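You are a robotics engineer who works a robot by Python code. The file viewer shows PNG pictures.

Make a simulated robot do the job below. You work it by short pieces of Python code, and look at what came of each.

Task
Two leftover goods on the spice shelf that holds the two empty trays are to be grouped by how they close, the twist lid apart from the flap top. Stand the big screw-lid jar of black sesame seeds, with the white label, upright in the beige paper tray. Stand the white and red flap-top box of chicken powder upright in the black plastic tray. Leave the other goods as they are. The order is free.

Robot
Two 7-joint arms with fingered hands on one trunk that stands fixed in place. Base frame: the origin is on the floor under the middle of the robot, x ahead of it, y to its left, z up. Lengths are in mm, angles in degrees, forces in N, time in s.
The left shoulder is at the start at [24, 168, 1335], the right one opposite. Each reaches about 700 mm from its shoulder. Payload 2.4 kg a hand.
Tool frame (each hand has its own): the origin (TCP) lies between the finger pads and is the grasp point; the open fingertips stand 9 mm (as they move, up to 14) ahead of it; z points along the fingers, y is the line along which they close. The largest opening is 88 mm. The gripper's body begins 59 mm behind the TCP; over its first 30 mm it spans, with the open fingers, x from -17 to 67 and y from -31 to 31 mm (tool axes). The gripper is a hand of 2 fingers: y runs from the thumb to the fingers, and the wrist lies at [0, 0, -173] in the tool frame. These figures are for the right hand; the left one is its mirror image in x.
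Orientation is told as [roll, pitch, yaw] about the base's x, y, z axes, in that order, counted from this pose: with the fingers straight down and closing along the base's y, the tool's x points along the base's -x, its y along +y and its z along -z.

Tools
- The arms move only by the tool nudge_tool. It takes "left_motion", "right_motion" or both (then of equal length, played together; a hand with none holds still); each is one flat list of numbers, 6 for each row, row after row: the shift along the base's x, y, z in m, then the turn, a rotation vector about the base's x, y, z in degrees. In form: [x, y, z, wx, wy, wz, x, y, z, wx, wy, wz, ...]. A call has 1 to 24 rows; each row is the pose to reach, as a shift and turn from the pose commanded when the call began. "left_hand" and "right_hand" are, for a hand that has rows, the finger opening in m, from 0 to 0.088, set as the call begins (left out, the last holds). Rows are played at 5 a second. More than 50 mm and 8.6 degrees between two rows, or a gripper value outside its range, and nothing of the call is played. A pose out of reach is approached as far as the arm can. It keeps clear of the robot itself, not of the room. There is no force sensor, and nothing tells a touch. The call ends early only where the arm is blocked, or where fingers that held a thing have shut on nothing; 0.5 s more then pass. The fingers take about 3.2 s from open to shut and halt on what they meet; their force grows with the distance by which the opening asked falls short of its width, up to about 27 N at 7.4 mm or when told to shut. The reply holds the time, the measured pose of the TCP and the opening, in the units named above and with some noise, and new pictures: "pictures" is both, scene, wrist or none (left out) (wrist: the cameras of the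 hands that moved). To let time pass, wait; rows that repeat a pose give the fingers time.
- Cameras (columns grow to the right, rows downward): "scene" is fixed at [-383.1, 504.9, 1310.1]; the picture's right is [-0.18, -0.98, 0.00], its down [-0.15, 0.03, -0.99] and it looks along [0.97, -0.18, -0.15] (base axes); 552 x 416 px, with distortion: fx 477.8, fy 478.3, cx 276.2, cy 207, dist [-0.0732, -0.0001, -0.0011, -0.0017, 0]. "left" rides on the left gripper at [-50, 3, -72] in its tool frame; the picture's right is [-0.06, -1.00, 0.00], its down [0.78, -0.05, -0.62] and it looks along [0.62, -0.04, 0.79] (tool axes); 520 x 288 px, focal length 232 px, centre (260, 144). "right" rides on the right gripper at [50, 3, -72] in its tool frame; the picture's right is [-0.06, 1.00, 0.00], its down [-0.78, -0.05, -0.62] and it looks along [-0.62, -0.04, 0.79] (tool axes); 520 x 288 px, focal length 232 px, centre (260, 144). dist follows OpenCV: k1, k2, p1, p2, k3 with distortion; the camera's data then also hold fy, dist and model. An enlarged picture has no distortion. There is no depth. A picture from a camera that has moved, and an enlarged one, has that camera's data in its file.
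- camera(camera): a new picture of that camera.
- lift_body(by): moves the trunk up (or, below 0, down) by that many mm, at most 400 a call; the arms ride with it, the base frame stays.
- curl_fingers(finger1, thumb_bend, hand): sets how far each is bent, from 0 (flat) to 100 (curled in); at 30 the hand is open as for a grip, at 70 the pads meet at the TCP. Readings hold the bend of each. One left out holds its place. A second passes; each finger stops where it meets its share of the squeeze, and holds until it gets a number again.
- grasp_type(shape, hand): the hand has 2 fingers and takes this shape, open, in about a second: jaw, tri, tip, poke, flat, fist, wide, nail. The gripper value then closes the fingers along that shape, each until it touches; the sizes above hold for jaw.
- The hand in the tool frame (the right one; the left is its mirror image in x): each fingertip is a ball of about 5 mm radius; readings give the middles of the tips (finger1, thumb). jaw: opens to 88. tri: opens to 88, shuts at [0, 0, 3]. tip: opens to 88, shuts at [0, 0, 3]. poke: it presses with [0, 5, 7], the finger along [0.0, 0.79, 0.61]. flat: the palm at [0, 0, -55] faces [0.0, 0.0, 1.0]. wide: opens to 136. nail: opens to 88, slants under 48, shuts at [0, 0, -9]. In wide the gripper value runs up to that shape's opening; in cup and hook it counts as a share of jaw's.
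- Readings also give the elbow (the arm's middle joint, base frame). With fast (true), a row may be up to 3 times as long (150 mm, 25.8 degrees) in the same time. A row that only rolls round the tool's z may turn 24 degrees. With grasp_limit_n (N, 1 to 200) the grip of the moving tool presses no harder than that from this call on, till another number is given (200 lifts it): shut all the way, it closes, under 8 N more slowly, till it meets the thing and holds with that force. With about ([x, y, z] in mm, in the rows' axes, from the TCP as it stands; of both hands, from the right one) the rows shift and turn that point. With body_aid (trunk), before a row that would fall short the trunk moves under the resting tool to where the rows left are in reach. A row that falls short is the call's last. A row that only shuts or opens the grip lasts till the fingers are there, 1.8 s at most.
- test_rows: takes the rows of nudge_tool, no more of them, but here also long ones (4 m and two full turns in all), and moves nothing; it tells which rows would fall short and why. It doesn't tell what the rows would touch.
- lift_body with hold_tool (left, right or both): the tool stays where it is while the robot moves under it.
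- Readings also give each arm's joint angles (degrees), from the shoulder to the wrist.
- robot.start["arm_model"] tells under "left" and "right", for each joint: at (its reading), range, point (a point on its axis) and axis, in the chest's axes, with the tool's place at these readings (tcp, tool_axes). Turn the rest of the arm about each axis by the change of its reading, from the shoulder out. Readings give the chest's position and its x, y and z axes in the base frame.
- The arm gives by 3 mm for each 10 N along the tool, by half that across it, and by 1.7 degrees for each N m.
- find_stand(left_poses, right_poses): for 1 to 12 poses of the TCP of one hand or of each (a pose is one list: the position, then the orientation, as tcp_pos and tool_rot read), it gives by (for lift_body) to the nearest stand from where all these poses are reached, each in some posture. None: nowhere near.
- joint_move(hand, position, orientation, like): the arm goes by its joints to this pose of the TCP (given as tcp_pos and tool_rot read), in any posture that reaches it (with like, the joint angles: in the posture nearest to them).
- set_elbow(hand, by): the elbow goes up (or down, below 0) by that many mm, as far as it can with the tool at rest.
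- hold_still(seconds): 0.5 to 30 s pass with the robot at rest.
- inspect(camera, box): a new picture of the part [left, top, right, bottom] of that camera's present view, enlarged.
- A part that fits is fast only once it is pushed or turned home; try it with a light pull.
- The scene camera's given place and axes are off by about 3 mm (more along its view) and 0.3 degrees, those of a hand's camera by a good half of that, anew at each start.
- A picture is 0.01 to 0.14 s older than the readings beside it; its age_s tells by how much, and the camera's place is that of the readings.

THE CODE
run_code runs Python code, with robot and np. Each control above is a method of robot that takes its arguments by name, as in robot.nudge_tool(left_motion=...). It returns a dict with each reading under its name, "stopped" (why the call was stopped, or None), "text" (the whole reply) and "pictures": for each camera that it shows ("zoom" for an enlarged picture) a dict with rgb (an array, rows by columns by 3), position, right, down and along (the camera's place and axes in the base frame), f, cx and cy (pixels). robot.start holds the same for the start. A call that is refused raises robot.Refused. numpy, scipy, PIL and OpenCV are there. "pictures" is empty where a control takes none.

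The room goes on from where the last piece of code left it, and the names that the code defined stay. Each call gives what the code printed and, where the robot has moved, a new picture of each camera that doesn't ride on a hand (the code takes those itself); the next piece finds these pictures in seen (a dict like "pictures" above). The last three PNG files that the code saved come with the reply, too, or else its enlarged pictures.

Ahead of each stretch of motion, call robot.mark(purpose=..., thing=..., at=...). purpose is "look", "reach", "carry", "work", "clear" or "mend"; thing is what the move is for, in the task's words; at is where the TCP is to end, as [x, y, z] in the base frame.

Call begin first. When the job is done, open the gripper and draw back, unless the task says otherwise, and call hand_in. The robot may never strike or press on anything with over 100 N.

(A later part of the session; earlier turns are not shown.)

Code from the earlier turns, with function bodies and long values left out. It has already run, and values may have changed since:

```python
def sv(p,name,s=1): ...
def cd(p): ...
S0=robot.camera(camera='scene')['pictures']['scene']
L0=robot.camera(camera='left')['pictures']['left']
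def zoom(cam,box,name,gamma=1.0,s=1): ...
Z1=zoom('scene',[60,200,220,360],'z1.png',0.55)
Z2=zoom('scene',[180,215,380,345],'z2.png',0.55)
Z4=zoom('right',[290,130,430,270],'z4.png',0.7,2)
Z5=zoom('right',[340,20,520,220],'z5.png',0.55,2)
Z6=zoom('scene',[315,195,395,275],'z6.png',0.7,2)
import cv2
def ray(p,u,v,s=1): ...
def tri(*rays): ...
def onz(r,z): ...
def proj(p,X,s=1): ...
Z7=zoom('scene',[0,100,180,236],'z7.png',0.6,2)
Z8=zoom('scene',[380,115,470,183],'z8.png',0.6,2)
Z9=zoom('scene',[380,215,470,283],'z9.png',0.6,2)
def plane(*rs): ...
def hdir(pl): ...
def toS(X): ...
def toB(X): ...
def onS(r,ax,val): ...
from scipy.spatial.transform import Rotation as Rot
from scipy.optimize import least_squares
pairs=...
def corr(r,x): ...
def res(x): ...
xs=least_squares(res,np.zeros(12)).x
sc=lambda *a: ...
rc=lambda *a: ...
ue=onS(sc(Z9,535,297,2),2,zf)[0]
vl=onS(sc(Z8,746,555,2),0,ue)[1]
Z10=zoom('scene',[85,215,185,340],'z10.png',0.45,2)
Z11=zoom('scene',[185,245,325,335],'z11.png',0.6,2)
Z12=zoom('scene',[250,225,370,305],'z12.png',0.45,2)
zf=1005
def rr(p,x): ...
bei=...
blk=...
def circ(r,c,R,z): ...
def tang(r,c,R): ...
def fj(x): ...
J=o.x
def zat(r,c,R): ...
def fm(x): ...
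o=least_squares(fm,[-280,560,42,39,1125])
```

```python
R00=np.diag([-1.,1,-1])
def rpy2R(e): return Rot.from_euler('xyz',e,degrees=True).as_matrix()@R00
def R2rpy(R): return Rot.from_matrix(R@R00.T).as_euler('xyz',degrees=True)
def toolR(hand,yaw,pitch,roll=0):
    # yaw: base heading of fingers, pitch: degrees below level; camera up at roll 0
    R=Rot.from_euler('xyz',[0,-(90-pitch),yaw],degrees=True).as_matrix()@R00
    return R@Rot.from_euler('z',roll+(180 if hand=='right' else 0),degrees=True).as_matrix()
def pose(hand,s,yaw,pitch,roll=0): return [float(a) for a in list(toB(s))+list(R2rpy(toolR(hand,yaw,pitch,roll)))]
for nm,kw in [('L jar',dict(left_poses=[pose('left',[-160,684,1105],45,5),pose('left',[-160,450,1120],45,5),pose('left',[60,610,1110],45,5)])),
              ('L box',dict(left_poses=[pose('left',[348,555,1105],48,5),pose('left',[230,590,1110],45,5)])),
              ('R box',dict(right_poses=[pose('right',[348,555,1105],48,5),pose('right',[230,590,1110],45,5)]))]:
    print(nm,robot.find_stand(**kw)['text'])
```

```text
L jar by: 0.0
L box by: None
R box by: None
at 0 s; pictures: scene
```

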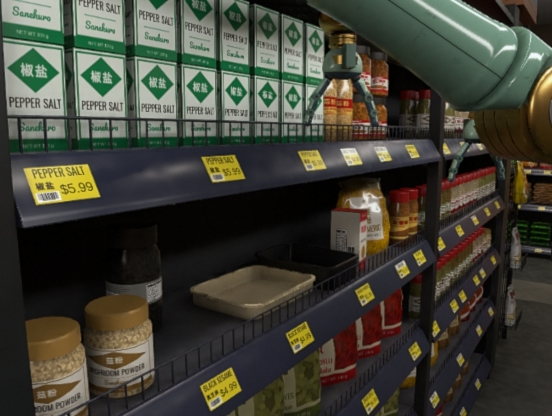

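```python
AM=robot.start['arm_model']
def fk(hand,q,chest=None,pts=False):
    m=AM[hand]; R=np.eye(3); t=np.zeros(3); ps=[]
    for i in range(7):
        p=np.array(m['point'][i]); a=np.array(m['axis'][i]); a=a/np.linalg.norm(a)
        ps.append(R@p+t)
        Ri=Rot.from_rotvec(a*np.radians(q[i]-m['at'][i])).as_matrix()
        t=t+R@(p-Ri@p); R=R@Ri
    T=R@np.array(m['tcp'])+t; RT=R@np.array(m['tool_axes']).T
    cp,ca=chest if chest is not None else CH
    if pts: return np.array(ps+[T])@ca+cp
    return ca.T@T+cp, ca.T@RT
def getch(r): return np.array(r['chest position']),np.array(r['chest axes'])
CH=getch(robot.start); last=robot.start
for h in ('left','right'):
    p=fk(h,robot.start[h+'_joint angles'],pts=True); print(h,toS(p),np.linalg.norm(np.diff(p,axis=0),axis=1),np.linalg.norm(p[3]-p[1]),np.linalg.norm(p[5]-p[3]))
for h in ('left','right'):
  for v in (535,550):
    for yaw in (50,40,30,20):
      for roll in (0,180):
        print(h,v,yaw,roll,[robot.find_stand(**{h+'_poses':[pose(h,[349,v,1110],yaw,pt,roll)]})['text'] for pt in (0,15,30)])
```

```text
left [[ -56.4   89.9 1335.6]
 [-101.8  135.3 1335.6]
 [-152.   184.7 1375.6]
 [-247.9  315.4 1477.1]
 [-176.6  356.1 1496.7]
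 [ -11.9  396.4 1505. ]
 [ -11.8  396.5 1450.1]
 [ -11.6  396.7 1332. ]] [ 64.1  81.  191.3  84.4 169.8  54.9 118.1] 271.7375235588974 251.0751469770271
right [[  90.3  -56.8 1335.5]
 [ 135.6 -102.1 1335.5]
 [ 205.1  -60.8 1328.1]
 [ 355.1   57.6 1320.8]
 [ 332.8  133.7 1349.8]
 [ 239.4  260.1 1413.9]
 [ 239.5  260.2 1358.9]
 [ 239.8  260.4 1240.9]] [ 64.1  81.1 191.3  84.5 169.7  55.  118. ] 271.8011522021787 251.1422755643473
code11:22: UserWarning: Gimbal lock detected. Setting third angle to zero since it is not possible to uniquely determine all angles.
  print(h,v,yaw,roll,[robot.find_stand(**{h+'_poses':[pose(h,[349,v,1110],yaw,pt,roll)]})['text'] for pt in (0,15,30)])
left 535 50 0 ['by: None', 'by: None', 'by: None']
left 535 50 180 ['by: -300.0', 'by: None', 'by: None']
left 535 40 0 ['by: -300.0', 'by: -200.0', 'by: -200.0']
left 535 40 180 ['by: -300.0', 'by: -200.0', 'by: -200.0']
left 535 30 0 ['by: -300.0', 'by: -200.0', 'by: -200.0']
left 535 30 180 ['by: -300.0', 'by: -200.0', 'by: -200.0']
left 535 20 0 ['by: -300.0', 'by: -200.0', 'by: -200.0']
left 535 20 180 ['by: -300.0', 'by: -200.0', 'by: -200.0']
left 550 50 0 ['by: None', 'by: None', 'by: None']
left 550 50 180 ['by: None', 'by: None', 'by: None']
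left 550 40 0 ['by: -300.0', 'by: -200.0', 'by: None']
left 550 40 180 ['by: -300.0', 'by: -200.0', 'by: None']
left 550 30 0 ['by: -300.0', 'by: -200.0', 'by: -200.0']
left 550 30 180 ['by: -300.0', 'by: -200.0', 'by: -200.0']
left 550 20 0 ['by: -300.0', 'by: -200.0', 'by: -200.0']
left 550 20 180 ['by: -300.0', 'by: -200.0', 'by: -200.0']
right 535 50 0 ['by: -300.0', 'by: None', 'by: None']
right 535 50 180 ['by: -300.0', 'by: None', 'by: None']
right 535 40 0 ['by: -300.0', 'by: -200.0', 'by: None']
right 535 40 180 ['by: -300.0', 'by: -200.0', 'by: None']
right 535 30 0 ['by: -300.0', 'by: -200.0', 'by: None']
right 535 30 180 ['by: -300.0', 'by: -200.0', 'by: None']
right 535 20 0 ['by: -300.0', 'by: -200.0', 'by: None']
right 535 20 180 ['by: -300.0', 'by: -200.0', 'by: None']
right 550 50 0 ['by: None', 'by: None', 'by: None']
right 550 50 180 ['by: None', 'by: None', 'by: None']
right 550 40 0 ['by: None', 'by: None', 'by: None']
right 550 40 180 ['by: None', 'by: None', 'by: None']
right 550 30 0 ['by: -300.0', 'by: None', 'by: None']
right 550 30 180 ['by: -300.0', 'by: None', 'by: None']
right 550 20 0 ['by: -300.0', 'by: None', 'by: None']
right 550 20 180 ['by: -300.0', 'by: None', 'by: None']
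at 0 s; pictures: scene
```

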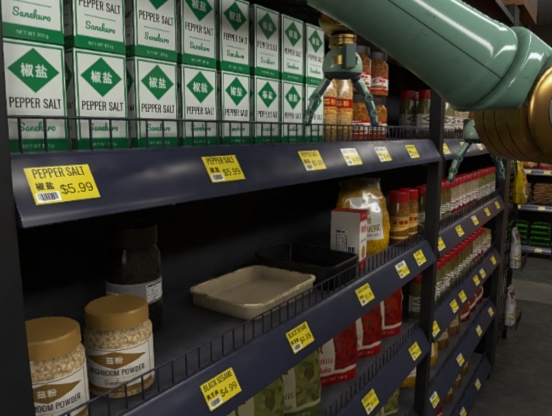

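```python
import warnings; warnings.filterwarnings('ignore')
q=np.array(robot.start['left_joint angles'])
for e in (2,10,20,30,40,60,144):
    q2=q.copy(); q2[3]=e; p=fk('left',q2,pts=True); print(e,round(np.linalg.norm(p[5]-p[1]),1),end='; ')
print()
from scipy.spatial.transform import Slerp
from scipy.interpolate import PchipInterpolator
def cur(hand,r=None):
    r=r or last
    return np.array(r[hand+'_tcp_pos']),rpy2R(r[hand+'_tool_rot'])
CMD={h:cur(h) for h in ('left','right')}
def path(hand,wps,n,ease=True,ts=None):
    p0,R0_=CMD[hand]
    Ps=np.array([toS(p0)]+[w[0] for w in wps],float)
    rv=np.array([np.zeros(3)]+[Rot.from_matrix(w[1]@R0_.T).as_rotvec() for w in wps])
    if ts is None:
        d=np.maximum(np.linalg.norm(np.diff(Ps,axis=0),axis=1)/50,np.degrees(np.linalg.norm(np.diff(rv,axis=0),axis=1))/8.6)+1e-6
        ts=np.r_[0,np.cumsum(d)]/d.sum()
    s=np.arange(1,n+1)/n
    if ease: s=0.4*s+0.6*(3*s**2-2*s**3)
    Pp=PchipInterpolator(ts,Ps)(s); Rv=PchipInterpolator(ts,rv)(s)
    rows=np.c_[(toB(Pp)-p0)/1000,np.degrees(Rv)]
    return [float(a) for a in rows.ravel()],[(toB(p),Rot.from_rotvec(r).as_matrix()@R0_) for p,r in zip(Pp,Rv)]
def ik(hand,p,R,q0,ez=None):
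    rg=np.array(AM[hand]['range'])
    def f(q):
        T,RT=fk(hand,q); o=list(T-p)+list(np.degrees(Rot.from_matrix(RT@R.T).as_rotvec())*3)+list((q-q0)*0.02)
        if ez is not None: o.append((fk(hand,q,pts=True)[3,2]-ez)*0.1)
        return o
    o=least_squares(f,np.clip(q0,rg[:,0]+.1,rg[:,1]-.1),bounds=(rg[:,0],rg[:,1])); return o.x,np.linalg.norm(o.fun[:6])
def sim(hand,ps,q=None,step=2,ez=None):
    q=np.array(last[hand+'_joint angles']) if q is None else q
    for i,(p,R) in enumerate(ps):
        q,e=ik(hand,p,R,q,ez); pt=toS(fk(hand,q,pts=True))
        if i%step==step-1 or i==len(ps)-1: print(i,q.round(),'err %.1f'%e,'el',pt[3].round(),'wr',pt[5].round(),'tcp',pt[7].round())
    return q
rowsL,psL=path('left',[([270,415,1345],toolR('left',40,5))],18)
rowsR,psR=path('right',[(toS([350,-170,1130]),CMD['right'][1])],18)
qL=sim('left',psL); qR=sim('right',psR,step=6)
t=robot.test_rows(left_motion=rowsL,right_motion=rowsR); print({k:v for k,v in t.items() if k!='pictures'})
```

```text
2 520.8; 10 522.7; 20 521.6; 30 516.4; 40 507.4; 60 477.8; 144 213.8; 
1 [ -1. 122.  20. 117. 122. -87. 126.] err 0.0 el [-239.  315. 1486.] wr [   1.  387. 1502.] tcp [   8.  402. 1330.]
3 [ -3. 126.  23. 120. 117. -78. 135.] err 0.0 el [-226.  310. 1503.] wr [  20.  364. 1499.] tcp [  36.  403. 1331.]
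5 [ -6. 133.  25. 124. 109. -69. 148.] err 0.0 el [-201.  303. 1525.] wr [  45.  337. 1490.] tcp [  71.  405. 1333.]
7 [-11. 143.  28. 126.  98. -62. 168.] err 0.0 el [-161.  291. 1550.] wr [  78.  308. 1474.] tcp [ 110.  407. 1336.]
9 [-19. 147.  36. 120.  92. -65. 172.] err 28.2 el [-125.  301. 1549.] wr [ 115.  304. 1475.] tcp [ 149.  417. 1348.]
11 [ -66.  138.   88.  119.   54. -107.  172.] err 32.8 el [ -72.  392. 1421.] wr [ 152.  281. 1445.] tcp [ 188.  423. 1353.]
13 [ -66.  147.   84.  112.   45. -108.  172.] err 50.8 el [ -34.  382. 1427.] wr [ 192.  271. 1434.] tcp [ 224.  427. 1366.]
15 [ -66.  147.   81.  112.   37. -105.  172.] err 67.7 el [ -32.  382. 1426.] wr [ 195.  273. 1421.] tcp [ 237.  434. 1373.]
17 [ -66.  147.   79.  112.   32. -103.  172.] err 81.4 el [ -31.  382. 1425.] wr [ 195.  275. 1413.] tcp [ 245.  437. 1379.]
5 [  80.   25.  -67.  105.   85. -110.  -13.] err 0.0 el [ 380.   11. 1298.] wr [ 277.  225. 1381.] tcp [ 277.  225. 1208.]
11 [  73.   42.  -68.  113.   81. -104.  -22.] err 0.0 el [ 399.  -68. 1277.] wr [ 331.  167. 1335.] tcp [ 331.  167. 1162.]
17 [ 68.  52. -68. 115.  78. -99. -31.] err 0.0 el [ 399. -120. 1272.] wr [ 368.  128. 1303.] tcp [ 368.  127. 1130.]
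{'stopped': None, 'text': 'left hand would fall short: row 9, 10, 11, 12, 13, 14, 15, 16, 17, 18 (row 9: joint 2, 7 at its end (1 is at the shoulder); short by 10.0 mm and 4.0 degrees; the last pose is in reach with the trunk moved by -200.0 mm; with body_aid the robot looks for a place from which the rows are in reach)\nleft fingertips at the last pose, as now bent (base frame): [[454.0, 140.0, 1346.0], [517.0, 64.0, 1346.0]]\nright fingertips at the last pose, as now bent (base frame): [[349.0, -123.0, 1126.0], [349.0, -221.0, 1127.0]]', 'left hand would fall short': 'row 9, 10, 11, 12, 13, 14, 15, 16, 17, 18 (row 9: joint 2, 7 at its end (1 is at the shoulder); short by 10.0 mm and 4.0 degrees; the last pose is in reach with the trunk moved by -200.0 mm; with body_aid the robot looks for a place from which the rows are in reach)', 'left fingertips at the last pose, as now bent (base frame)': [[454.0, 140.0, 1346.0], [517.0, 64.0, 1346.0]], 'right fingertips at the last pose, as now bent (base frame)': [[349.0, -123.0, 1126.0], [349.0, -221.0, 1127.0]]}
at 0 s; pictures: scene
```

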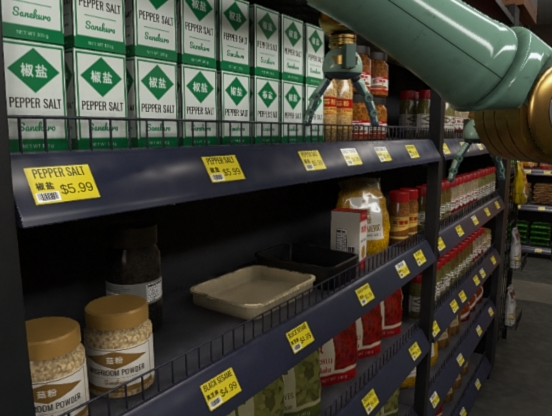

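```python
def rotm(a,t):
    K=np.array([[0,-a[2],a[1]],[a[2],0,-a[0]],[-a[1],a[0],0]]); return np.eye(3)+np.sin(t)*K+(1-np.cos(t))*K@K
AMn={h:dict(p=np.array(m['point']),a=np.array(m['axis'])/np.linalg.norm(m['axis'],axis=1)[:,None],at=np.array(m['at']),tcp=np.array(m['tcp']),T=np.array(m['tool_axes']).T) for h,m in AM.items()}
def fk(hand,q,chest=None,pts=False):
    m=AMn[hand]; R=np.eye(3); t=np.zeros(3); ps=[]; dq=np.radians(np.asarray(q)-m['at'])
    for i in range(7):
        p=m['p'][i]; ps.append(R@p+t); Ri=rotm(m['a'][i],dq[i]); t=t+R@(p-Ri@p); R=R@Ri
    T=R@m['tcp']+t; cp,ca=chest if chest is not None else CH
    if pts: return np.array(ps+[T])@ca+cp
    return ca.T@T+cp, ca.T@R@m['T']
CH0=getch(robot.start); CH=(CH0[0]-[0,0,230],CH0[1])
rng=np.random.default_rng(0)
def allsol(hand,s,R,ez,n=12):
    rg=np.array(AM[hand]['range']); out=[]
    for k in range(n):
        q,e=ik(hand,toB(s),R,rng.uniform(rg[:,0],rg[:,1])*0.8,ez); q,e=ik(hand,toB(s),R,q,ez)
        if e<1 and not any(np.abs(q-o).max()<10 for o in out): out.append(q)
    return out
keys={'pre':([290,415,1115],40,5),'box':([348,556,1105],42,5),'blk':([230,590,1110],45,5),'prejar':([-90,570,1115],70,5),'jar':([-160,684,1105],60,5),'bei':([60,610,1110],45,5)}
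for k,(s,y,p) in keys.items():
    for q in allsol('left',s,toolR('left',y,p),1080):
        print(k,q.round(),toS(fk('left',q,pts=True))[3].round())
CH=CH0
```

```text
box [ 74. -23.  19.  40. -94. -54. 150.] [ 143.  242. 1056.]
box [ 83.   1. -60.  41. 159.  78. -14.] [ 101.  314. 1080.]
box [ 83.   1. -60.  41. -20. -78. 166.] [ 101.  314. 1080.]
box [ 74. -23.  19.  40.  86.  54. -30.] [ 143.  242. 1056.]
blk [ 83.  32. -73.  79.  -4. -91. 169.] [ -16.  392. 1080.]
blk [ 102.   32. -104.   79. -164.   90.    6.] [ -19.  391. 1146.]
prejar [  35.   82.  -25.  124.    2. -109.  169.] [-257.  357. 1080.]
jar [ 155.   97. -145.   98.    5.  -66.  167.] [-284.  335. 1081.]
jar [ 85.   1.  81.  98. -15. -41.  21.] [  65.  348. 1080.]
jar [  82.    1.   79.   98.  164.   41. -155.] [  63.  348. 1071.]
jar [-24.  83.  34.  98.   5. -66. 167.] [-284.  336. 1080.]
bei [ 74.  67. -65. 110.   3. -87. 169.] [-183.  393. 1080.]
at 0 s; pictures: none, as the robot has not moved
```

```python
q0=np.array(robot.start['left_joint angles'])
def handpts(hand,p,R,w=55):
    sx=-1 if hand=='left' else 1
    L=np.array([[0,w,9],[0,-w,9],[sx*67,31,-59],[sx*67,-31,-59],[sx*67,31,-89],[sx*67,-31,-89],[-sx*17,31,-59],[-sx*17,-31,-59]])
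    return toS(p+L@R.T)
for s,y,ez in [([290,415,1345],40,1260),([290,400,1345],30,1260),([250,400,1345],30,1200)]:
    q1,e=ik('left',toB(s),toolR('left',y,5),np.array([70,10,-60,80,-10,-90,160.]),ez); print(s,y,q1.round(),e)
    for t in np.linspace(0,1,11):
        q=q0+(q1-q0)*t; p,R=fk('left',q); pt=toS(fk('left',q,pts=True))
        print('  %.1f'%t,'el',pt[3].round(),'wr',pt[5].round(),'tcp',pt[7].round(),'maxv',handpts('left',p,R)[:,1].max().round())
```

```text
[290, 415, 1345] 40 [  72.   10.  -61.   95.  -25. -115.  154.] 0.008863656801871213
  0.0 el [-248.  315. 1477.] wr [ -12.  396. 1505.] tcp [ -12.  397. 1332.] maxv 466.0
  0.1 el [-272.  325. 1430.] wr [ -48.  429. 1480.] tcp [ -42.  447. 1308.] maxv 513.0
  0.2 el [-279.  336. 1379.] wr [ -67.  454. 1443.] tcp [ -60.  486. 1273.] maxv 548.0
  0.3 el [-270.  349. 1329.] wr [ -64.  473. 1402.] tcp [ -61.  516. 1235.] maxv 572.0
  0.4 el [-245.  361. 1285.] wr [ -39.  481. 1364.] tcp [ -42.  537. 1200.] maxv 587.0
  0.5 el [-206.  371. 1251.] wr [   5.  479. 1334.] tcp [  -4.  549. 1176.] maxv 591.0
  0.6 el [-157.  378. 1228.] wr [  62.  463. 1317.] tcp [  50.  553. 1169.] maxv 583.0
  0.7 el [-101.  380. 1218.] wr [ 125.  431. 1314.] tcp [ 114.  545. 1184.] maxv 560.0
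  0.8 el [ -43.  375. 1221.] wr [ 186.  382. 1323.] tcp [ 181.  522. 1221.] maxv 534.0
  0.9 el [  14.  360. 1236.] wr [ 238.  319. 1341.] tcp [ 242.  480. 1277.] maxv 492.0
  1.0 el [  64.  336. 1260.] wr [ 275.  243. 1360.] tcp [ 290.  415. 1345.] maxv 429.0
[290, 400, 1345] 30 [  72.   15.  -63.  105.  -19. -112.  155.] 0.004973325730074767
  0.0 el [-248.  315. 1477.] wr [ -12.  396. 1505.] tcp [ -12.  397. 1332.] maxv 466.0
  0.1 el [-271.  325. 1432.] wr [ -46.  425. 1479.] tcp [ -40.  442. 1307.] maxv 508.0
  0.2 el [-279.  335. 1383.] wr [ -63.  447. 1443.] tcp [ -56.  477. 1273.] maxv 539.0
  0.3 el [-272.  347. 1335.] wr [ -59.  461. 1404.] tcp [ -55.  504. 1237.] maxv 561.0
  0.4 el [-249.  359. 1293.] wr [ -35.  467. 1368.] tcp [ -34.  523. 1205.] maxv 573.0
  0.5 el [-214.  370. 1258.] wr [   5.  461. 1341.] tcp [   5.  534. 1184.] maxv 576.0
  0.6 el [-168.  379. 1235.] wr [  57.  443. 1325.] tcp [  58.  536. 1179.] maxv 566.0
  0.7 el [-115.  383. 1224.] wr [ 114.  411. 1323.] tcp [ 120.  527. 1195.] maxv 547.0
  0.8 el [ -59.  380. 1225.] wr [ 168.  364. 1331.] tcp [ 185.  504. 1230.] maxv 524.0
  0.9 el [  -4.  369. 1238.] wr [ 214.  304. 1345.] tcp [ 244.  462. 1282.] maxv 483.0
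  1.0 el [  47.  350. 1260.] wr [ 245.  234. 1360.] tcp [ 290.  400. 1345.] maxv 423.0
[250, 400, 1345] 30 [  57.   12.  -47.  116.  -33. -109.  137.] 0.00799511372277214
  0.0 el [-248.  315. 1477.] wr [ -12.  396. 1505.] tcp [ -12.  397. 1332.] maxv 466.0
  0.1 el [-270.  326. 1431.] wr [ -41.  421. 1476.] tcp [ -37.  442. 1305.] maxv 505.0
  0.2 el [-278.  337. 1381.] wr [ -56.  438. 1440.] tcp [ -50.  477. 1272.] maxv 535.0
  0.3 el [-272.  347. 1332.] wr [ -53.  448. 1402.] tcp [ -48.  505. 1239.] maxv 555.0
  0.4 el [-252.  356. 1286.] wr [ -33.  450. 1367.] tcp [ -28.  524. 1210.] maxv 565.0
  0.5 el [-219.  363. 1246.] wr [   1.  442. 1339.] tcp [   7.  534. 1192.] maxv 565.0
  0.6 el [-176.  367. 1215.] wr [  44.  424. 1322.] tcp [  55.  535. 1190.] maxv 561.0
  0.7 el [-126.  367. 1195.] wr [  92.  393. 1316.] tcp [ 110.  524. 1204.] maxv 549.0
  0.8 el [ -72.  360. 1187.] wr [ 139.  351. 1323.] tcp [ 167.  499. 1237.] maxv 523.0
  0.9 el [ -17.  347. 1189.] wr [ 178.  297. 1339.] tcp [ 216.  458. 1286.] maxv 481.0
  1.0 el [  35.  327. 1201.] wr [ 205.  234. 1360.] tcp [ 250.  400. 1345.] maxv 423.0
at 0 s; pictures: none, as the robot has not moved
```

```python
def tr(**kw):
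    t=robot.test_rows(**kw); return ' | '.join(l for l in t['text'].split('\n') if 'fingertips' not in l)
Rr=CMD['right'][1]
for tgtR in ([330,-220,1050],):
  rowsR,psR=path('right',[(toS(tgtR),Rr)],20)
  sim('right',psR,step=10)
  for s,y,pt in [([280,410,1125],25,8),([280,410,1125],35,8),([280,410,1200],25,8),([300,415,1345],25,8),([300,415,1345],20,20)]:
    rowsL,psL=path('left',[(s,toolR('left',y,pt))],20)
    print(s,y,pt,tr(left_motion=rowsL,right_motion=rowsR)); sim('left',psL,step=5)
```

```text
9 [  71.   40.  -70.  115.   79. -103.  -19.] err 0.0 el [ 396.  -61. 1268.] wr [ 315.  171. 1318.] tcp [ 315.  171. 1145.]
19 [ 57.  62. -73. 114.  70. -84. -39.] err 0.0 el [ 387. -171. 1259.] wr [ 389.   78. 1223.] tcp [ 389.   78. 1050.]
[280, 410, 1125] 25 8 left hand would fall short: row 10, 11, 12, 13, 14, 15, 16, 17, 18, 19, 20 (row 10: joint 1, 7 at its end (1 is at the shoulder); short by 19.0 mm and 5.0 degrees; another posture of the arm reaches the last pose; with body_aid the robot looks for a place from which the rows are in reach)
4 [ -7. 124.  21. 126. 109. -70. 139.] err 0.0 el [-224.  324. 1489.] wr [  22.  362. 1456.] tcp [  46.  403. 1289.]
9 [-66. 119.  71. 133.  60. -82. 172.] err 13.8 el [-159.  396. 1387.] wr [  79.  317. 1365.] tcp [ 133.  411. 1231.]
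14 [-66. 137.  58. 117.  49. -68. 172.] err 98.1 el [ -79.  397. 1406.] wr [ 149.  333. 1320.] tcp [ 217.  437. 1200.]
19 [-66. 147.  53. 106.  47. -60. 172.] err 153.6 el [ -33.  386. 1414.] wr [ 188.  341. 1304.] tcp [ 264.  447. 1189.]
[280, 410, 1125] 35 8 left hand would fall short: row 9, 10, 11, 12, 13, 14, 15, 16, 17, 18, 19, 20 (row 9: joint 7 at its end (1 is at the shoulder); short by 20.0 mm and 5.0 degrees; another posture of the arm reaches the last pose; with body_aid the robot looks for a place from which the rows are in reach)
4 [ -7. 125.  21. 126. 109. -71. 141.] err 0.0 el [-219.  322. 1494.] wr [  26.  359. 1456.] tcp [  46.  403. 1289.]
9 [-66. 121.  72. 131.  62. -86. 172.] err 23.7 el [-149.  397. 1391.] wr [  89.  319. 1370.] tcp [ 131.  416. 1233.]
14 [-66. 142.  59. 111.  55. -74. 172.] err 109.8 el [ -53.  391. 1412.] wr [ 175.  330. 1327.] tcp [ 222.  442. 1203.]
19 [-66. 147.  54. 106.  50. -65. 172.] err 167.9 el [ -33.  386. 1414.] wr [ 191.  341. 1310.] tcp [ 255.  453. 1195.]
[280, 410, 1200] 25 8 left hand would fall short: row 10, 11, 12, 13, 14, 15, 16, 17, 18, 19, 20 (row 10: joint 1, 7 at its end (1 is at the shoulder); short by 5.0 mm and 1.0 degrees; the last pose is in reach with the trunk moved by 50.0 mm; with body_aid the robot looks for a place from which the rows are in reach)
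4 [ -5. 124.  22. 125. 112. -72. 138.] err 0.0 el [-225.  319. 1493.] wr [  22.  362. 1470.] tcp [  46.  403. 1304.]
9 [-66. 120.  79. 133.  64. -89. 172.] err 4.2 el [-154.  396. 1393.] wr [  82.  308. 1397.] tcp [ 134.  407. 1265.]
14 [-66. 135.  68. 120.  47. -78. 172.] err 76.1 el [ -83.  396. 1408.] wr [ 148.  313. 1358.] tcp [ 219.  432. 1253.]
19 [-66. 147.  62. 109.  42. -74. 172.] err 122.6 el [ -32.  385. 1418.] wr [ 196.  312. 1341.] tcp [ 272.  439. 1251.]
[300, 415, 1345] 25 8 left hand would fall short: row 12, 13, 14, 15, 16, 17, 18, 19, 20 (row 12: joint 1, 7 at its end (1 is at the shoulder); short by 6.0 mm and 2.0 degrees; the last pose is in reach with the trunk moved by -150.0 mm; with body_aid the robot looks for a place from which the rows are in reach)
4 [ -5. 127.  24. 120. 117. -75. 135.] err 0.0 el [-220.  312. 1504.] wr [  26.  363. 1498.] tcp [  50.  404. 1332.]
9 [-14. 145.  30. 125.  92. -55. 171.] err 0.0 el [-143.  295. 1551.] wr [  93.  307. 1467.] tcp [ 145.  408. 1337.]
14 [-66. 142.  84. 114.  48. -95. 172.] err 31.1 el [ -53.  388. 1423.] wr [ 175.  283. 1435.] tcp [ 239.  421. 1354.]
19 [-66. 147.  79. 109.  35. -88. 172.] err 64.3 el [ -31.  382. 1425.] wr [ 201.  286. 1417.] tcp [ 282.  432. 1370.]
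[300, 415, 1345] 20 20 left hand would fall short: row 14, 15, 16, 17, 18, 19, 20 (row 14: joint 1, 7 at its end (1 is at the shoulder); short by 12.0 mm and 3.0 degrees; the last pose is in reach with the trunk moved by -100.0 mm; with body_aid the robot looks for a place from which the rows are in reach)
4 [ -6. 127.  25. 118. 119. -76. 132.] err 0.0 el [-217.  314. 1504.] wr [  27.  370. 1500.] tcp [  50.  404. 1332.]
9 [-15. 144.  30. 120. 101. -55. 161.] err 0.0 el [-146.  299. 1548.] wr [  94.  322. 1478.] tcp [ 145.  408. 1337.]
14 [-66. 141.  86. 112.  56. -92. 172.] err 14.3 el [ -58.  389. 1423.] wr [ 173.  293. 1448.] tcp [ 240.  417. 1347.]
19 [-66. 147.  82. 105.  45. -84. 172.] err 42.9 el [ -32.  382. 1427.] wr [ 204.  296. 1433.] tcp [ 287.  428. 1359.]
at 0 s; pictures: scene
```

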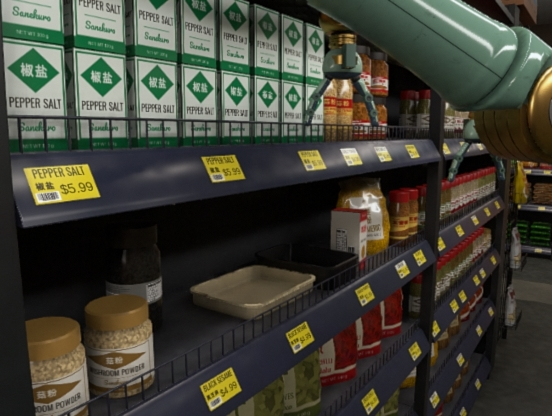

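```python
def fkJ(hand,q):
    m=AMn[hand]; R=np.eye(3); t=np.zeros(3); ps=[]; ax=[]; dq=np.radians(np.asarray(q)-m['at'])
    for i in range(7):
        p=m['p'][i]; ps.append(R@p+t); ax.append(R@m['a'][i]); Ri=rotm(m['a'][i],dq[i]); t=t+R@(p-Ri@p); R=R@Ri
    cp,ca=CH; Pw=np.array(ps+[R@m['tcp']+t])@ca+cp; ax=np.array(ax)@ca
    return Pw,ca.T@R@m['T'],np.r_[np.cross(ax,Pw[7]-Pw[:7]).T,ax.T*200]
def fsim(hand,ps,q):
    rg=np.array(AM[hand]['range']); q=np.array(q,float); out=[]
    for p,R in ps:
        for it in range(5):
            Pw,RT,Jm=fkJ(hand,q); e=np.r_[p-Pw[7],200*cv2.Rodrigues(R@RT.T)[0].ravel()]
            g=(0.34,0.5,1,1,1)[it]
            dq=np.degrees(Jm.T@np.linalg.solve(Jm@Jm.T+25*np.eye(6),e*g))
            bad=((q+dq<rg[:,0])|(q+dq>rg[:,1]))
            if bad.any():
                d0=np.where(bad,np.clip(q+dq,rg[:,0],rg[:,1])-q,0); J2=Jm*~bad
                dq=d0+np.degrees(J2.T@np.linalg.solve(J2@J2.T+25*np.eye(6),e*g-Jm@np.radians(d0)))
            q=np.clip(q+dq,rg[:,0],rg[:,1])
        out.append((q.copy(),np.linalg.norm(e),toS(Pw)))
    return out
def show(o,step=2):
    for i,(q,e,pt) in enumerate(o):
        if i%step==step-1 or i==len(o)-1: print(i,q.round(),'err %.1f'%e,'el',pt[3].round(),'wr',pt[5].round(),'tcp',pt[7].round())
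end=([270,410,1125],toolR('left',30,8))
resl=[]
for u in (-40,-10,30,70):
  for v in (370,395):
    for z in (1060,1110,1160):
      for yaw in (0,20):
        for pt in (85,70,55):
            rows,ps=path('left',[([u,v,z],toolR('left',yaw,pt)),end],22)
            o=fsim('left',ps,q0); Q=np.array([q0]+[a[0] for a in o])
            resl.append((max(a[1] for a in o),np.linalg.norm(np.diff(Q,axis=0),axis=1).sum(),(u,v,z,yaw,pt),Q[-1].round(),o[-1][2][3].round()))
ok=sorted([r for r in resl if r[0]<2],key=lambda r:r[1]); print(len(ok),len(resl))
for r in ok[:25]: print(round(r[1]),*r[2:])
```

```text
14 144
261 (-40, 395, 1060, 20, 85) [ 39.  17. -62.  95. -41. -92. 172.] [ -19.  297. 1134.]
264 (-40, 395, 1060, 0, 85) [ 36.  16. -58.  95. -44. -90. 170.] [ -21.  287. 1125.]
269 (30, 395, 1060, 0, 55) [ 30.  12. -50.  95. -50. -85. 164.] [ -22.  263. 1109.]
270 (-40, 370, 1060, 0, 85) [ 37.  16. -60.  95. -43. -91. 171.] [ -20.  292. 1129.]
270 (-40, 370, 1060, 20, 85) [ 39.  17. -62.  95. -41. -92. 172.] [ -19.  297. 1134.]
273 (-40, 395, 1110, 0, 85) [ 39.  17. -62.  95. -41. -92. 172.] [ -19.  297. 1134.]
273 (30, 370, 1060, 0, 55) [ 31.  12. -51.  95. -49. -85. 165.] [ -22.  265. 1111.]
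273 (-40, 395, 1110, 20, 85) [ 39.  17. -62.  95. -41. -92. 172.] [ -19.  297. 1134.]
276 (30, 395, 1110, 0, 55) [ 35.  15. -56.  95. -46. -89. 168.] [ -21.  282. 1121.]
276 (-10, 395, 1060, 0, 70) [ 31.  12. -51.  95. -50. -85. 165.] [ -22.  265. 1111.]
278 (-40, 395, 1160, 0, 85) [ 39.  17. -62.  95. -41. -92. 172.] [ -19.  297. 1134.]
278 (-10, 370, 1060, 0, 70) [ 31.  13. -52.  95. -49. -86. 166.] [ -22.  268. 1113.]
279 (-40, 395, 1160, 20, 85) [ 39.  17. -62.  95. -41. -92. 172.] [ -19.  297. 1134.]
311 (-40, 395, 1060, 0, 70) [ 38.  16. -61.  95. -42. -91. 171.] [ -20.  293. 1130.]
at 0 s; pictures: none, as the robot has not moved
```

```python
rowsR,psR=path('right',[(toS([330,-200,1120]),Rr)],22)
show(fsim('right',psR,last['right_joint angles']),7)
for (u,v,z,yaw,pt) in [(30,395,1110,0,55),(30,370,1060,0,55),(20,385,1100,0,55),(10,385,1110,0,60),(20,385,1125,0,55),(40,385,1125,0,45),(-10,380,1110,0,70),(30,390,1125,-10,55),(50,390,1140,-15,50),(-10,370,1060,0,70)]:
    rows,ps=path('left',[([u,v,z],toolR('left',yaw,pt)),end],22)
    o=fsim('left',ps,q0)
    try: t=tr(left_motion=rows,right_motion=rowsR)
    except robot.Refused as e: t=str(e)
    print((u,v,z,yaw,pt),o[-1][0].round(),'maxv',max(handpts('left',*p)[:,1].max() for p in ps[1:]).round(),t[:230])
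```

```text
6 [  80.   27.  -67.  107.   85. -110.  -12.] err 0.0 el [ 382.    6. 1297.] wr [ 277.  218. 1380.] tcp [ 277.  218. 1207.]
13 [  71.   46.  -67.  117.   82. -104.  -22.] err 0.0 el [ 400.  -86. 1276.] wr [ 331.  148. 1332.] tcp [ 331.  148. 1159.]
20 [ 65.  59. -67. 119.  78. -96. -33.] err 0.0 el [ 395. -153. 1274.] wr [ 372.   96. 1296.] tcp [ 372.   96. 1123.]
21 [ 64.  60. -67. 119.  78. -96. -34.] err 0.0 el [ 395. -157. 1275.] wr [ 375.   92. 1293.] tcp [ 375.   92. 1120.]
(30, 395, 1110, 0, 55) [ 35.  15. -56.  95. -46. -89. 168.] maxv 466.0 left hand would fall short: row 10, 11, 12 (row 10: joint 4 at its end (1 is at the shoulder); short by 4.0 mm and 2.0 degrees; another posture of the arm reaches the last pose; with body_aid the robot looks for a place from which
(30, 370, 1060, 0, 55) [ 31.  12. -51.  95. -49. -85. 165.] maxv 461.0 every row is in reach
(20, 385, 1100, 0, 55) [ 35.  15. -57.  95. -45. -89. 169.] maxv 464.0 left hand would fall short: row 8, 9, 10, 11, 12, 13, 14, 15, 16, 17 (row 8: joint 4 at its end (1 is at the shoulder); short by 21.0 mm and 4.0 degrees; another posture of the arm reaches the last pose; with body_aid the robot lo
(10, 385, 1110, 0, 60) [ 35.  15. -57.  95. -45. -90. 169.] maxv 464.0 left hand would fall short: row 8, 9, 10, 11, 12, 13, 14, 15, 16, 17 (row 8: joint 4 at its end (1 is at the shoulder); short by 7.0 mm and 2.0 degrees; another posture of the arm reaches the last pose; with body_aid the robot loo
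(20, 385, 1125, 0, 55) [ 35.  15. -57.  95. -45. -89. 169.] maxv 463.0 left hand would fall short: row 7, 8, 9, 10, 11, 12, 13, 14, 15, 16, 17, 18, 19 (row 7: joint 4 at its end (1 is at the shoulder); short by 15.0 mm and 3.0 degrees; another posture of the arm reaches the last pose; with body_aid t
(40, 385, 1125, 0, 45) [ 28.  10. -47.  95. -52. -83. 163.] maxv 463.0 left hand would fall short: row 7, 8, 9, 10, 11, 12, 13, 14, 15, 16, 17, 18, 19, 20, 21 (row 7: joint 4 at its end (1 is at the shoulder); short by 17.0 mm and 3.0 degrees; another posture of the arm reaches the last pose; with bo
(-10, 380, 1110, 0, 70) [ 36.  15. -58.  95. -44. -90. 169.] maxv 464.0 left hand would fall short: row 10, 11, 12, 13, 14, 15, 16, 17, 18 (row 10: joint 4 at its end (1 is at the shoulder); short by 5.0 mm and 5.0 degrees; another posture of the arm reaches the last pose; with body_aid the robot look
(30, 390, 1125, -10, 55) [ 37.  16. -59.  95. -43. -91. 170.] maxv 464.0 left hand would fall short: row 9, 10, 11, 12, 13, 14 (row 9: joint 4 at its end (1 is at the shoulder); short by 5.0 mm and 2.0 degrees; another posture of the arm reaches the last pose; with body_aid the robot looks for a place 
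(50, 390, 1140, -15, 50) [ 36.  15. -58.  95. -44. -90. 169.] maxv 464.0 left hand would fall short: row 11 (row 11: joint 4 at its end (1 is at the shoulder); short by 14.0 mm and 5.0 degrees; another posture of the arm reaches the last pose; with body_aid the robot looks for a place from which the ro
(-10, 370, 1060, 0, 70) [ 31.  13. -52.  95. -49. -86. 166.] maxv 463.0 every row is in reach
at 0 s; pictures: scene
```

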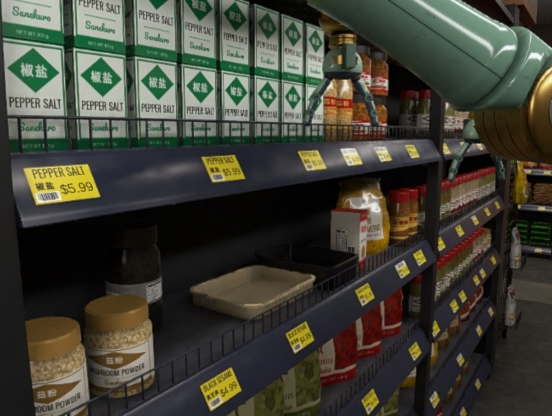

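```python
def segd(p,a,b):
    a=np.array(a,float);b=np.array(b,float); t=np.clip((p-a)@(b-a)/((b-a)@(b-a)),0,1); return np.linalg.norm(p-a-t[:,None]*(b-a),axis=1)
UP=[((463,1236),(780,1236)),((463,1236),(497,1297)),((499,1297),(499,1331)),((510,1331),(510,1520)),((463,1525),(780,1525))]
LO=[((499,1041),(499,1003)),((463,945),(497,1005)),((499,1005),(780,1005))]
def clear(hand,q,w=55):
    Pw,RT,_=fkJ(hand,q); S=toS(Pw); t=np.linspace(0,1,12)[:,None]
    pts=np.r_[S[1]+t*(S[3]-S[1]),S[3]+t*(S[4]-S[3]),S[4]+t*(S[5]-S[4]),S[5]+t*(S[6]-S[5]),handpts(hand,Pw[7],RT,w)]
    rad=np.r_[[55]*12,[52]*12,[42]*12,[35]*12,[0]*8]
    return [round(min((segd(pts[:,1:],*s)-rad).min() for s in G)) for G in (UP,LO)]
def show(o,step=2,hand='left'):
    for i,(q,e,pt) in enumerate(o):
        if i%step==step-1 or i==len(o)-1: print(i,q.round(),'err %.1f'%e,'el',pt[3].round(),'wr',pt[5].round(),'tcp',pt[7].round(),clear(hand,q))
def W(u,v,z,yaw,pt,roll=0): return ([u,v,z],toolR('left',yaw,pt,roll))
def chain(segs,q,step=3):
    global CH
    sav=(CMD['left'],CH)
    for sg in segs:
        if isinstance(sg,(int,float)):
            for k in range(10):
                CH=(CH[0]+[0,0,sg/10],CH[1]); o=fsim('left',[CMD['left']],q); q=o[-1][0]
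            print('lift'); show(o); continue
        rows,ps=path('left',sg[0],sg[1]); o=fsim('left',ps,q); q=o[-1][0]; print('seg'); show(o,step); CMD['left']=ps[-1]
    CMD['left'],CH=sav
print('BOX FIRST')
chain([([W(30,370,1060,0,55),end],22),-230,([W(340,470,1108,42,5),W(349,557,1105,43,5)],9),([W(345,555,1170,43,5),W(232,585,1170,43,5),W(230,590,1108,43,5)],9),
 ([W(225,500,1112,40,5),W(60,520,1112,55,5),W(-120,590,1110,68,5),W(-160,684,1105,68,5)],15),([W(-150,680,1150,66,5),W(55,610,1150,50,5),W(60,610,1108,50,5)],9),([W(68,530,1112,48,5),W(180,420,1120,20,5)],9)],q0)
print('JAR FIRST')
chain([([W(-30,385,1080,30,60),W(-110,490,1110,58,10)],18),([W(-160,684,1105,58,5)],9),([W(-150,680,1150,56,5),W(55,610,1150,35,5),W(60,610,1108,35,5)],9),([W(50,530,1112,35,5),W(270,430,1120,30,5)],9),-230],q0)
```

```text
BOX FIRST
seg
2 [  6. 108.   8. 130. 108. -83. 130.] err 0.0 el [-268.  330. 1426.] wr [ -22.  378. 1425.] tcp [  -9.  391. 1253.] [34, 214]
5 [ 11.  99. -20. 142.  74. -67. 144.] err 0.0 el [-278.  339. 1374.] wr [ -34.  344. 1315.] tcp [   1.  379. 1149.] [31, 128]
8 [  1.  86. -33. 143.  33. -61. 159.] err 0.0 el [-276.  342. 1303.] wr [ -40.  312. 1221.] tcp [  19.  371. 1070.] [67, 89]
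11 [ -2.  74. -36. 142.   7. -64. 164.] err 0.0 el [-270.  328. 1243.] wr [ -29.  285. 1187.] tcp [  52.  371. 1060.] [80, 86]
14 [  6.  50. -42. 134. -15. -77. 159.] err 0.0 el [-213.  299. 1150.] wr [  35.  259. 1162.] tcp [ 117.  380. 1068.] [111, 85]
17 [ 18.  29. -48. 118. -35. -83. 159.] err 0.0 el [-119.  278. 1105.] wr [ 127.  245. 1148.] tcp [ 194.  393. 1090.] [108, 88]
20 [ 28.  15. -51. 100. -47. -85. 163.] err 0.0 el [ -39.  267. 1107.] wr [ 207.  244. 1148.] tcp [ 256.  407. 1117.] [101, 101]
21 [ 31.  12. -51.  95. -49. -85. 165.] err 0.0 el [ -22.  265. 1111.] wr [ 226.  244. 1149.] tcp [ 270.  410. 1125.] [99, 106]
lift
0 [  56.    5.  -39.  109.  -36. -104.  131.] err 0.0 el [ 61. 305. 969.] wr [ 226.  244. 1149.] tcp [ 270.  410. 1125.] [99, 105]
seg
2 [ 62.  -2. -42.  83. -42. -98. 143.] err 0.0 el [ 91. 291. 994.] wr [ 301.  269. 1130.] tcp [ 320.  440. 1113.] [87, 84]
5 [ 70.  -4. -40.  58. -42. -86. 153.] err 0.0 el [ 107.  292. 1030.] wr [ 338.  329. 1121.] tcp [ 345.  501. 1106.] [60, 65]
8 [ 78.  -5. -38.  37. -41. -73. 160.] err 0.0 el [ 115.  295. 1067.] wr [ 343.  385. 1120.] tcp [ 349.  557. 1105.] [56, 52]
seg
2 [ 85.  -5. -36.  37. -38. -75. 153.] err 0.0 el [ 117.  296. 1102.] wr [ 338.  383. 1185.] tcp [ 344.  555. 1170.] [3, 117]
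5 [ 69.  15. -29.  79. -31. -84. 136.] err 0.0 el [  39.  355. 1030.] wr [ 228.  411. 1185.] tcp [ 234.  584. 1170.] [6, 63]
8 [ 61.  17. -30.  81. -33. -81. 142.] err 0.0 el [ 20. 351. 993.] wr [ 224.  418. 1123.] tcp [ 230.  590. 1108.] [53, 47]
seg
2 [ 54.  15. -34. 102. -36. -96. 136.] err 0.0 el [ 18. 335. 966.] wr [ 211.  331. 1127.] tcp [ 226.  502. 1112.] [53, 71]
5 [  47.   27.  -26.  119.  -36. -105.  132.] err 0.0 el [-44. 351. 951.] wr [ 134.  339. 1127.] tcp [ 120.  511. 1112.] [52, 57]
8 [  29.   45.   -2.  129.  -27. -105.  132.] err 0.0 el [-156.  350.  948.] wr [  19.  380. 1127.] tcp [ -34.  544. 1112.] [50, 50]
11 [ 15.  51.  20. 118. -17. -88. 134.] err 0.0 el [-210.  333.  954.] wr [ -65.  447. 1124.] tcp [-132.  606. 1109.] [52, 42]
14 [ 23.  55.  16.  96. -15. -72. 137.] err 0.0 el [-205.  352.  978.] wr [ -93.  525. 1120.] tcp [-160.  684. 1105.] [56, -5]
seg
2 [ 33.  57.  10. 100. -10. -78. 131.] err 0.0 el [-194.  367.  997.] wr [ -69.  506. 1165.] tcp [-123.  670. 1150.] [11, 19]
5 [ 47.  43. -10. 108. -16. -89. 131.] err 0.0 el [-115.  379.  986.] wr [  48.  446. 1165.] tcp [  29.  617. 1150.] [11, 29]
8 [ 43.  40. -14. 108. -22. -87. 137.] err 0.0 el [-106.  367.  965.] wr [  75.  438. 1123.] tcp [  60.  610. 1108.] [53, 28]
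seg
2 [  40.   38.  -17.  124.  -25. -100.  133.] err 0.0 el [-103.  359.  952.] wr [  77.  367. 1127.] tcp [  66.  539. 1111.] [50, 48]
5 [  43.   31.  -25.  136.  -26. -108.  129.] err 0.0 el [-67. 351. 944.] wr [  88.  290. 1132.] tcp [ 114.  460. 1117.] [70, 57]
8 [  45.   24.  -30.  136.  -19. -102.  128.] err 0.0 el [-34. 341. 942.] wr [ 107.  264. 1135.] tcp [ 180.  420. 1120.] [90, 67]
JAR FIRST
seg
2 [  8. 107.   2. 133. 103. -80. 141.] err 0.0 el [-272.  330. 1420.] wr [ -25.  373. 1407.] tcp [ -12.  392. 1235.] [37, 200]
5 [ 12.  98. -31. 144.  57. -68. 172.] err 1.1 el [-279.  339. 1362.] wr [ -42.  333. 1279.] tcp [ -21.  386. 1116.] [37, 111]
8 [ 120.  107. -147.  144.   30.  -71.  172.] err 29.1 el [-320.  288. 1284.] wr [ -78.  319. 1228.] tcp [ -47.  405. 1081.] [60, 81]
11 [ 119.  121. -147.  144.    9.  -69.  172.] err 46.8 el [-342.  232. 1254.] wr [-107.  311. 1213.] tcp [ -85.  435. 1095.] [54, 68]
14 [ 123.  131. -147.  143.   -7.  -70.  172.] err 56.5 el [-344.  197. 1229.] wr [-121.  311. 1207.] tcp [-120.  463. 1124.] [31, 82]
17 [ 128.  136. -147.  137.  -18.  -65.  172.] err 61.8 el [-337.  183. 1207.] wr [-133.  328. 1194.] tcp [-145.  493. 1141.] [13, 95]
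seg
2 [ 134.  133. -147.  126.  -17.  -58.  172.] err 57.6 el [-327.  203. 1199.] wr [-144.  374. 1183.] tcp [-158.  541. 1137.] [10, 97]
5 [ 144.  131. -147.  108.  -17.  -43.  172.] err 65.1 el [-312.  230. 1192.] wr [-172.  438. 1173.] tcp [-183.  607. 1138.] [14, 85]
8 [ 170.  147. -147.   91.  -26.  -28.  150.] err 49.3 el [-228.  235. 1117.] wr [-165.  478. 1130.] tcp [-184.  649. 1112.] [48, 50]
seg
2 [ 170.  147. -147.  101.  -16.  -32.  139.] err 45.3 el [-228.  235. 1117.] wr [-144.  466. 1165.] tcp [-147.  639. 1151.] [10, 86]
5 [ 170.  147. -147.  113.   26.  -37.  103.] err 104.0 el [-228.  235. 1117.] wr [-120.  443. 1208.] tcp [ -51.  598. 1178.] [-7, 122]
8 [ 170.  147. -147.  109.   39.  -37.   91.] err 136.2 el [-228.  235. 1117.] wr [-127.  451. 1195.] tcp [ -42.  596. 1155.] [1, 106]
seg
2 [ 170.  147. -147.  123.   31.  -56.  104.] err 136.4 el [-228.  235. 1117.] wr [-104.  415. 1240.] tcp [ -24.  555. 1179.] [-20, 142]
5 [ 170.  147. -147.  144.  149.  -40.   -5.] err 264.7 el [-363.  100. 1268.] wr [-183.  246. 1172.] tcp [ -86.  369. 1098.] [90, 194]
8 [-66. 147.  -3. 117. 164. 115.  89.] err 280.4 el [ -44.  392. 1402.] wr [  18.  253. 1202.] tcp [ 120.  392. 1207.] [7, 113]
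lift
0 [-66. 147.  87. 106. 164. 109.   2.] err 120.6 el [ -34.  387. 1181.] wr [ 158.  307. 1041.] tcp [ 249.  438. 1108.] [35, 142]
at 0 s; pictures: none, as the robot has not moved
```

```python
print('opposite shelf foot',onS(ray(L0,485,455,2),2,100),onS(ray(L0,690,350,2),2,100))
def stat(r,hand='left'):
    global last,CH
    last=r; CH=getch(r); q=r[hand+'_joint angles']; p,R=cur(hand,r)
    print('t',r['clock'],'stopped',r['stopped'],'tcp',toS(p),'yaw/pitch %.1f %.1f'%(np.degrees(np.arctan2(R[1,2],R[0,2])),-np.degrees(np.arcsin(R[2,2]))),'w',r[hand+'_grip_width'],'q',q,'el',toS(r[hand+'_elbow']),'chest',r['chest position'],'clear',clear(hand,q),'tips',r[hand+'_fingertips'])
def go(wps,n,ease=True,ts=None,**kw):
    rows,ps=path('left',wps,n,ease,ts)
    t=tr(left_motion=rows,**({'right_motion':kw['right_motion']} if 'right_motion' in kw else {}))
    if 'every row' not in t: print('NOT PLAYED',t); return None
    r=robot.nudge_tool(left_motion=rows,**kw); stat(r)
    CMD['left']=ps[-1] if r['stopped'] is None else cur('left',r)
    return r
if onS(ray(L0,485,455,2),2,100)[1]<-400:
    robot.mark(purpose='reach',thing='flap-top box of chicken powder',at=[float(a) for a in toB([349,557,1092])])
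    rowsR,psR=path('right',[(toS([330,-200,1120]),Rr)],22)
    r=go([W(30,370,1060,0,55),W(290,415,1110,32,4)],22,right_motion=rowsR)
    if r:
        print(r['text'])
        L1=robot.camera(camera='left')['pictures']['left']; sv(L1,'l.png',2)
```

```text
opposite shelf foot [-1474.2  -999.2   100. ] [ -350.4 -1007.1   100. ]
t 5.4 stopped None tcp [ 292.9  412.8 1111.2] yaw/pitch 32.3 4.1 w 87.8 q [28.6, 3.7, -45.6, 84.0, -61.4, -78.8, 168.3] el [   0.6  234.7 1101.3] chest [7.2, -1.5, 1335.6] clear [112, 101] tips [[0.2, 48.9, 2.8], [-0.5, -49.5, 3.1]]
clock: 5.4
left_tcp_pos: [499.0, 84.8, 1111.2]
left_tool_rot: [-1.7, -85.9, 34.0]
left_grip_width: 87.8
left_shape: jaw
left_bend: [30.0, 30.0]
left_fingertips: [[0.2, 48.9, 2.8], [-0.5, -49.5, 3.1]]
left_joint angles: [28.6, 3.7, -45.6, 84.0, -61.4, -78.8, 168.3]
left_elbow: [166.4, 165.5, 1101.3]
right_tcp_pos: [329.9, -202.2, 1121.0]
right_tool_rot: [0.0, 0.1, 0.0]
right_grip_width: 87.8
right_shape: jaw
right_bend: [30.0, 30.0]
right_fingertips: [[0.6, 48.5, 3.2], [0.0, -50.3, 3.0]]
right_joint angles: [74.8, 62.7, -79.9, 120.4, 81.4, -90.1, -33.0]
right_elbow: [168.4, -396.9, 1298.5]
left joints allow a turn about the tool's z of: [360.0, -10.0]
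right joints allow a turn about the tool's z of: [200.0, -140.0]
trunk travel left (down, up): [-564.0, 286.0]
chest position: [7.2, -1.5, 1335.6]
chest axes: [[0.9998, 0.0, -0.0193], [0.0, 1.0, 0.0012], [0.0193, -0.0012, 0.9998]]
at 5 s; pictures: scene, l.png
```

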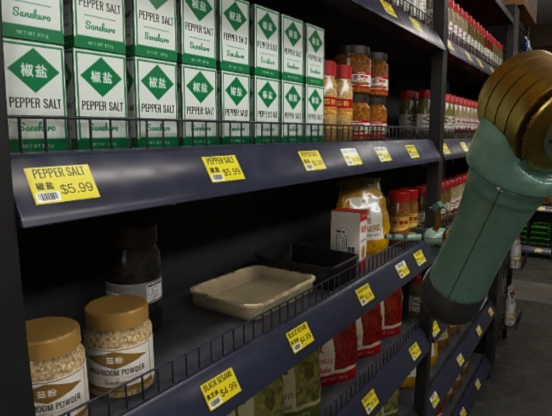

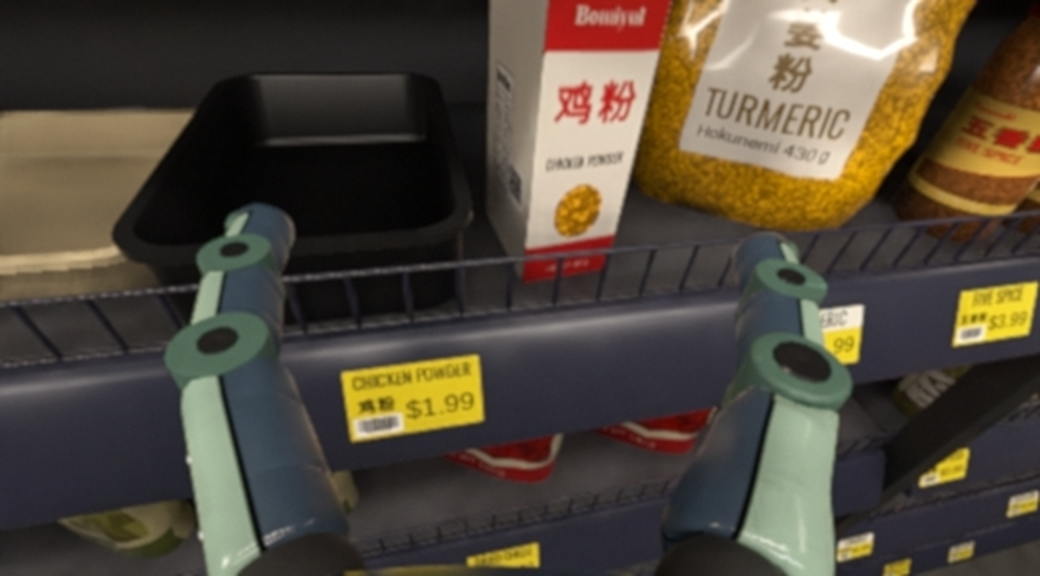

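```python
D={n:(corr(a,xs[:6]),corr(b,xs[6:])) for n,a,b in pairs}
for n,px in [('boxBL',(522,281)),('boxredL',(545,51)),('boxredR',(658,49)),('tagTL',(342,372)),('tagTR',(480,355)),('tagBR',(484,421)),('tagBL',(351,442)),('t2TR',(863,305)),('t2BR',(858,361))]:
    X,e=tri(*D[n],ray(L1,*px,2)); print(n,toS(X),e)
print('boxBR',onS(ray(L1,604,268,2),2,1006),'boxBL',onS(ray(L1,522,281,2),2,1006),'back left',onS(ray(L1,486,207,2),2,1006))
print('bag foot',[onS(ray(L1,*p,2),2,1010) for p in [(637,187),(680,206),(760,228),(835,228)]])
print('bag label BR',toS(tri(ray(L1,838,180,2),rc(Z4,163,420,2),sc(Z6,848,451,2))[0]),'BL',toS(tri(ray(L1,680,149,2),rc(Z4,343,390,2))[0]))
print('black rim',[onS(ray(L1,*p,2),2,1055) for p in [(113,235),(215,82),(330,73),(440,88),(472,208),(370,247)]])
print('rail',[onS(ray(L1,*p,2),1,501) for p in [(5,304),(405,270),(700,241)]])
Z13=zoom('left',[220,0,420,150],'z13.png',0.6,2)
```

```text
boxBL [ 325.4  521.5 1007.1] [1.2 0.4 1.1]
boxredL [ 326.3  521.3 1118.8] [0.3 0.3 0.5]
boxredR [ 373.6  525.4 1118.7] [0.3 0.7 0.5]
tagTL [234.9 487.1 994. ] [0.4 1.3 1.5]
tagTR [297.3 486.7 994. ] [0.5 1.2 1.4]
tagBR [296.8 469.1 963.5] [0.3 2.2 1.9]
tagBL [234.4 469.9 963.3] [1.3 0.7 1.3]
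t2TR [520.  486.3 994.3] [0.9 0.7 1.6]
t2BR [521.9 469.7 963.6] [0.7 0.8 1.5]
boxBR [ 373.9  528.3 1006. ] boxBL [ 326.2  524.3 1006. ] back left [ 319.1  597.5 1006. ]
bag foot [array([ 425.1,  603.9, 1010. ]), array([ 444.3,  577.4, 1010. ]), array([ 484.2,  547.1, 1010. ]), array([ 534.9,  540.6, 1010. ])]
bag label BR [ 514.9  540.2 1045.2] BL [ 437.3  586.  1045.8]
black rim [array([ 162.6,  519. , 1055. ]), array([ 159.7,  685. , 1055. ]), array([ 227.3,  700.7, 1055. ]), array([ 299.2,  669.4, 1055. ]), array([ 299.6,  521.4, 1055. ]), array([ 256.6,  498.7, 1055. ])]
rail [array([ 129.1,  501. , 1040.9]), array([ 268.4,  501. , 1040. ]), array([ 405.7,  501. , 1041.5])]
z13.png (288, 520, 3) {'position': array([ 439.7,   50.2, 1167.9]), 'right': array([ 0.5, -0.8,  0.1]), 'down': array([-0.5, -0.4, -0.7]), 'along': array([ 0.6,  0.4, -0.7]), 'f': 446.5, 'cx': 144.8, 'cy': 276.5, 'age_s': 0.034}
at 5 s; pictures: z13.png
```

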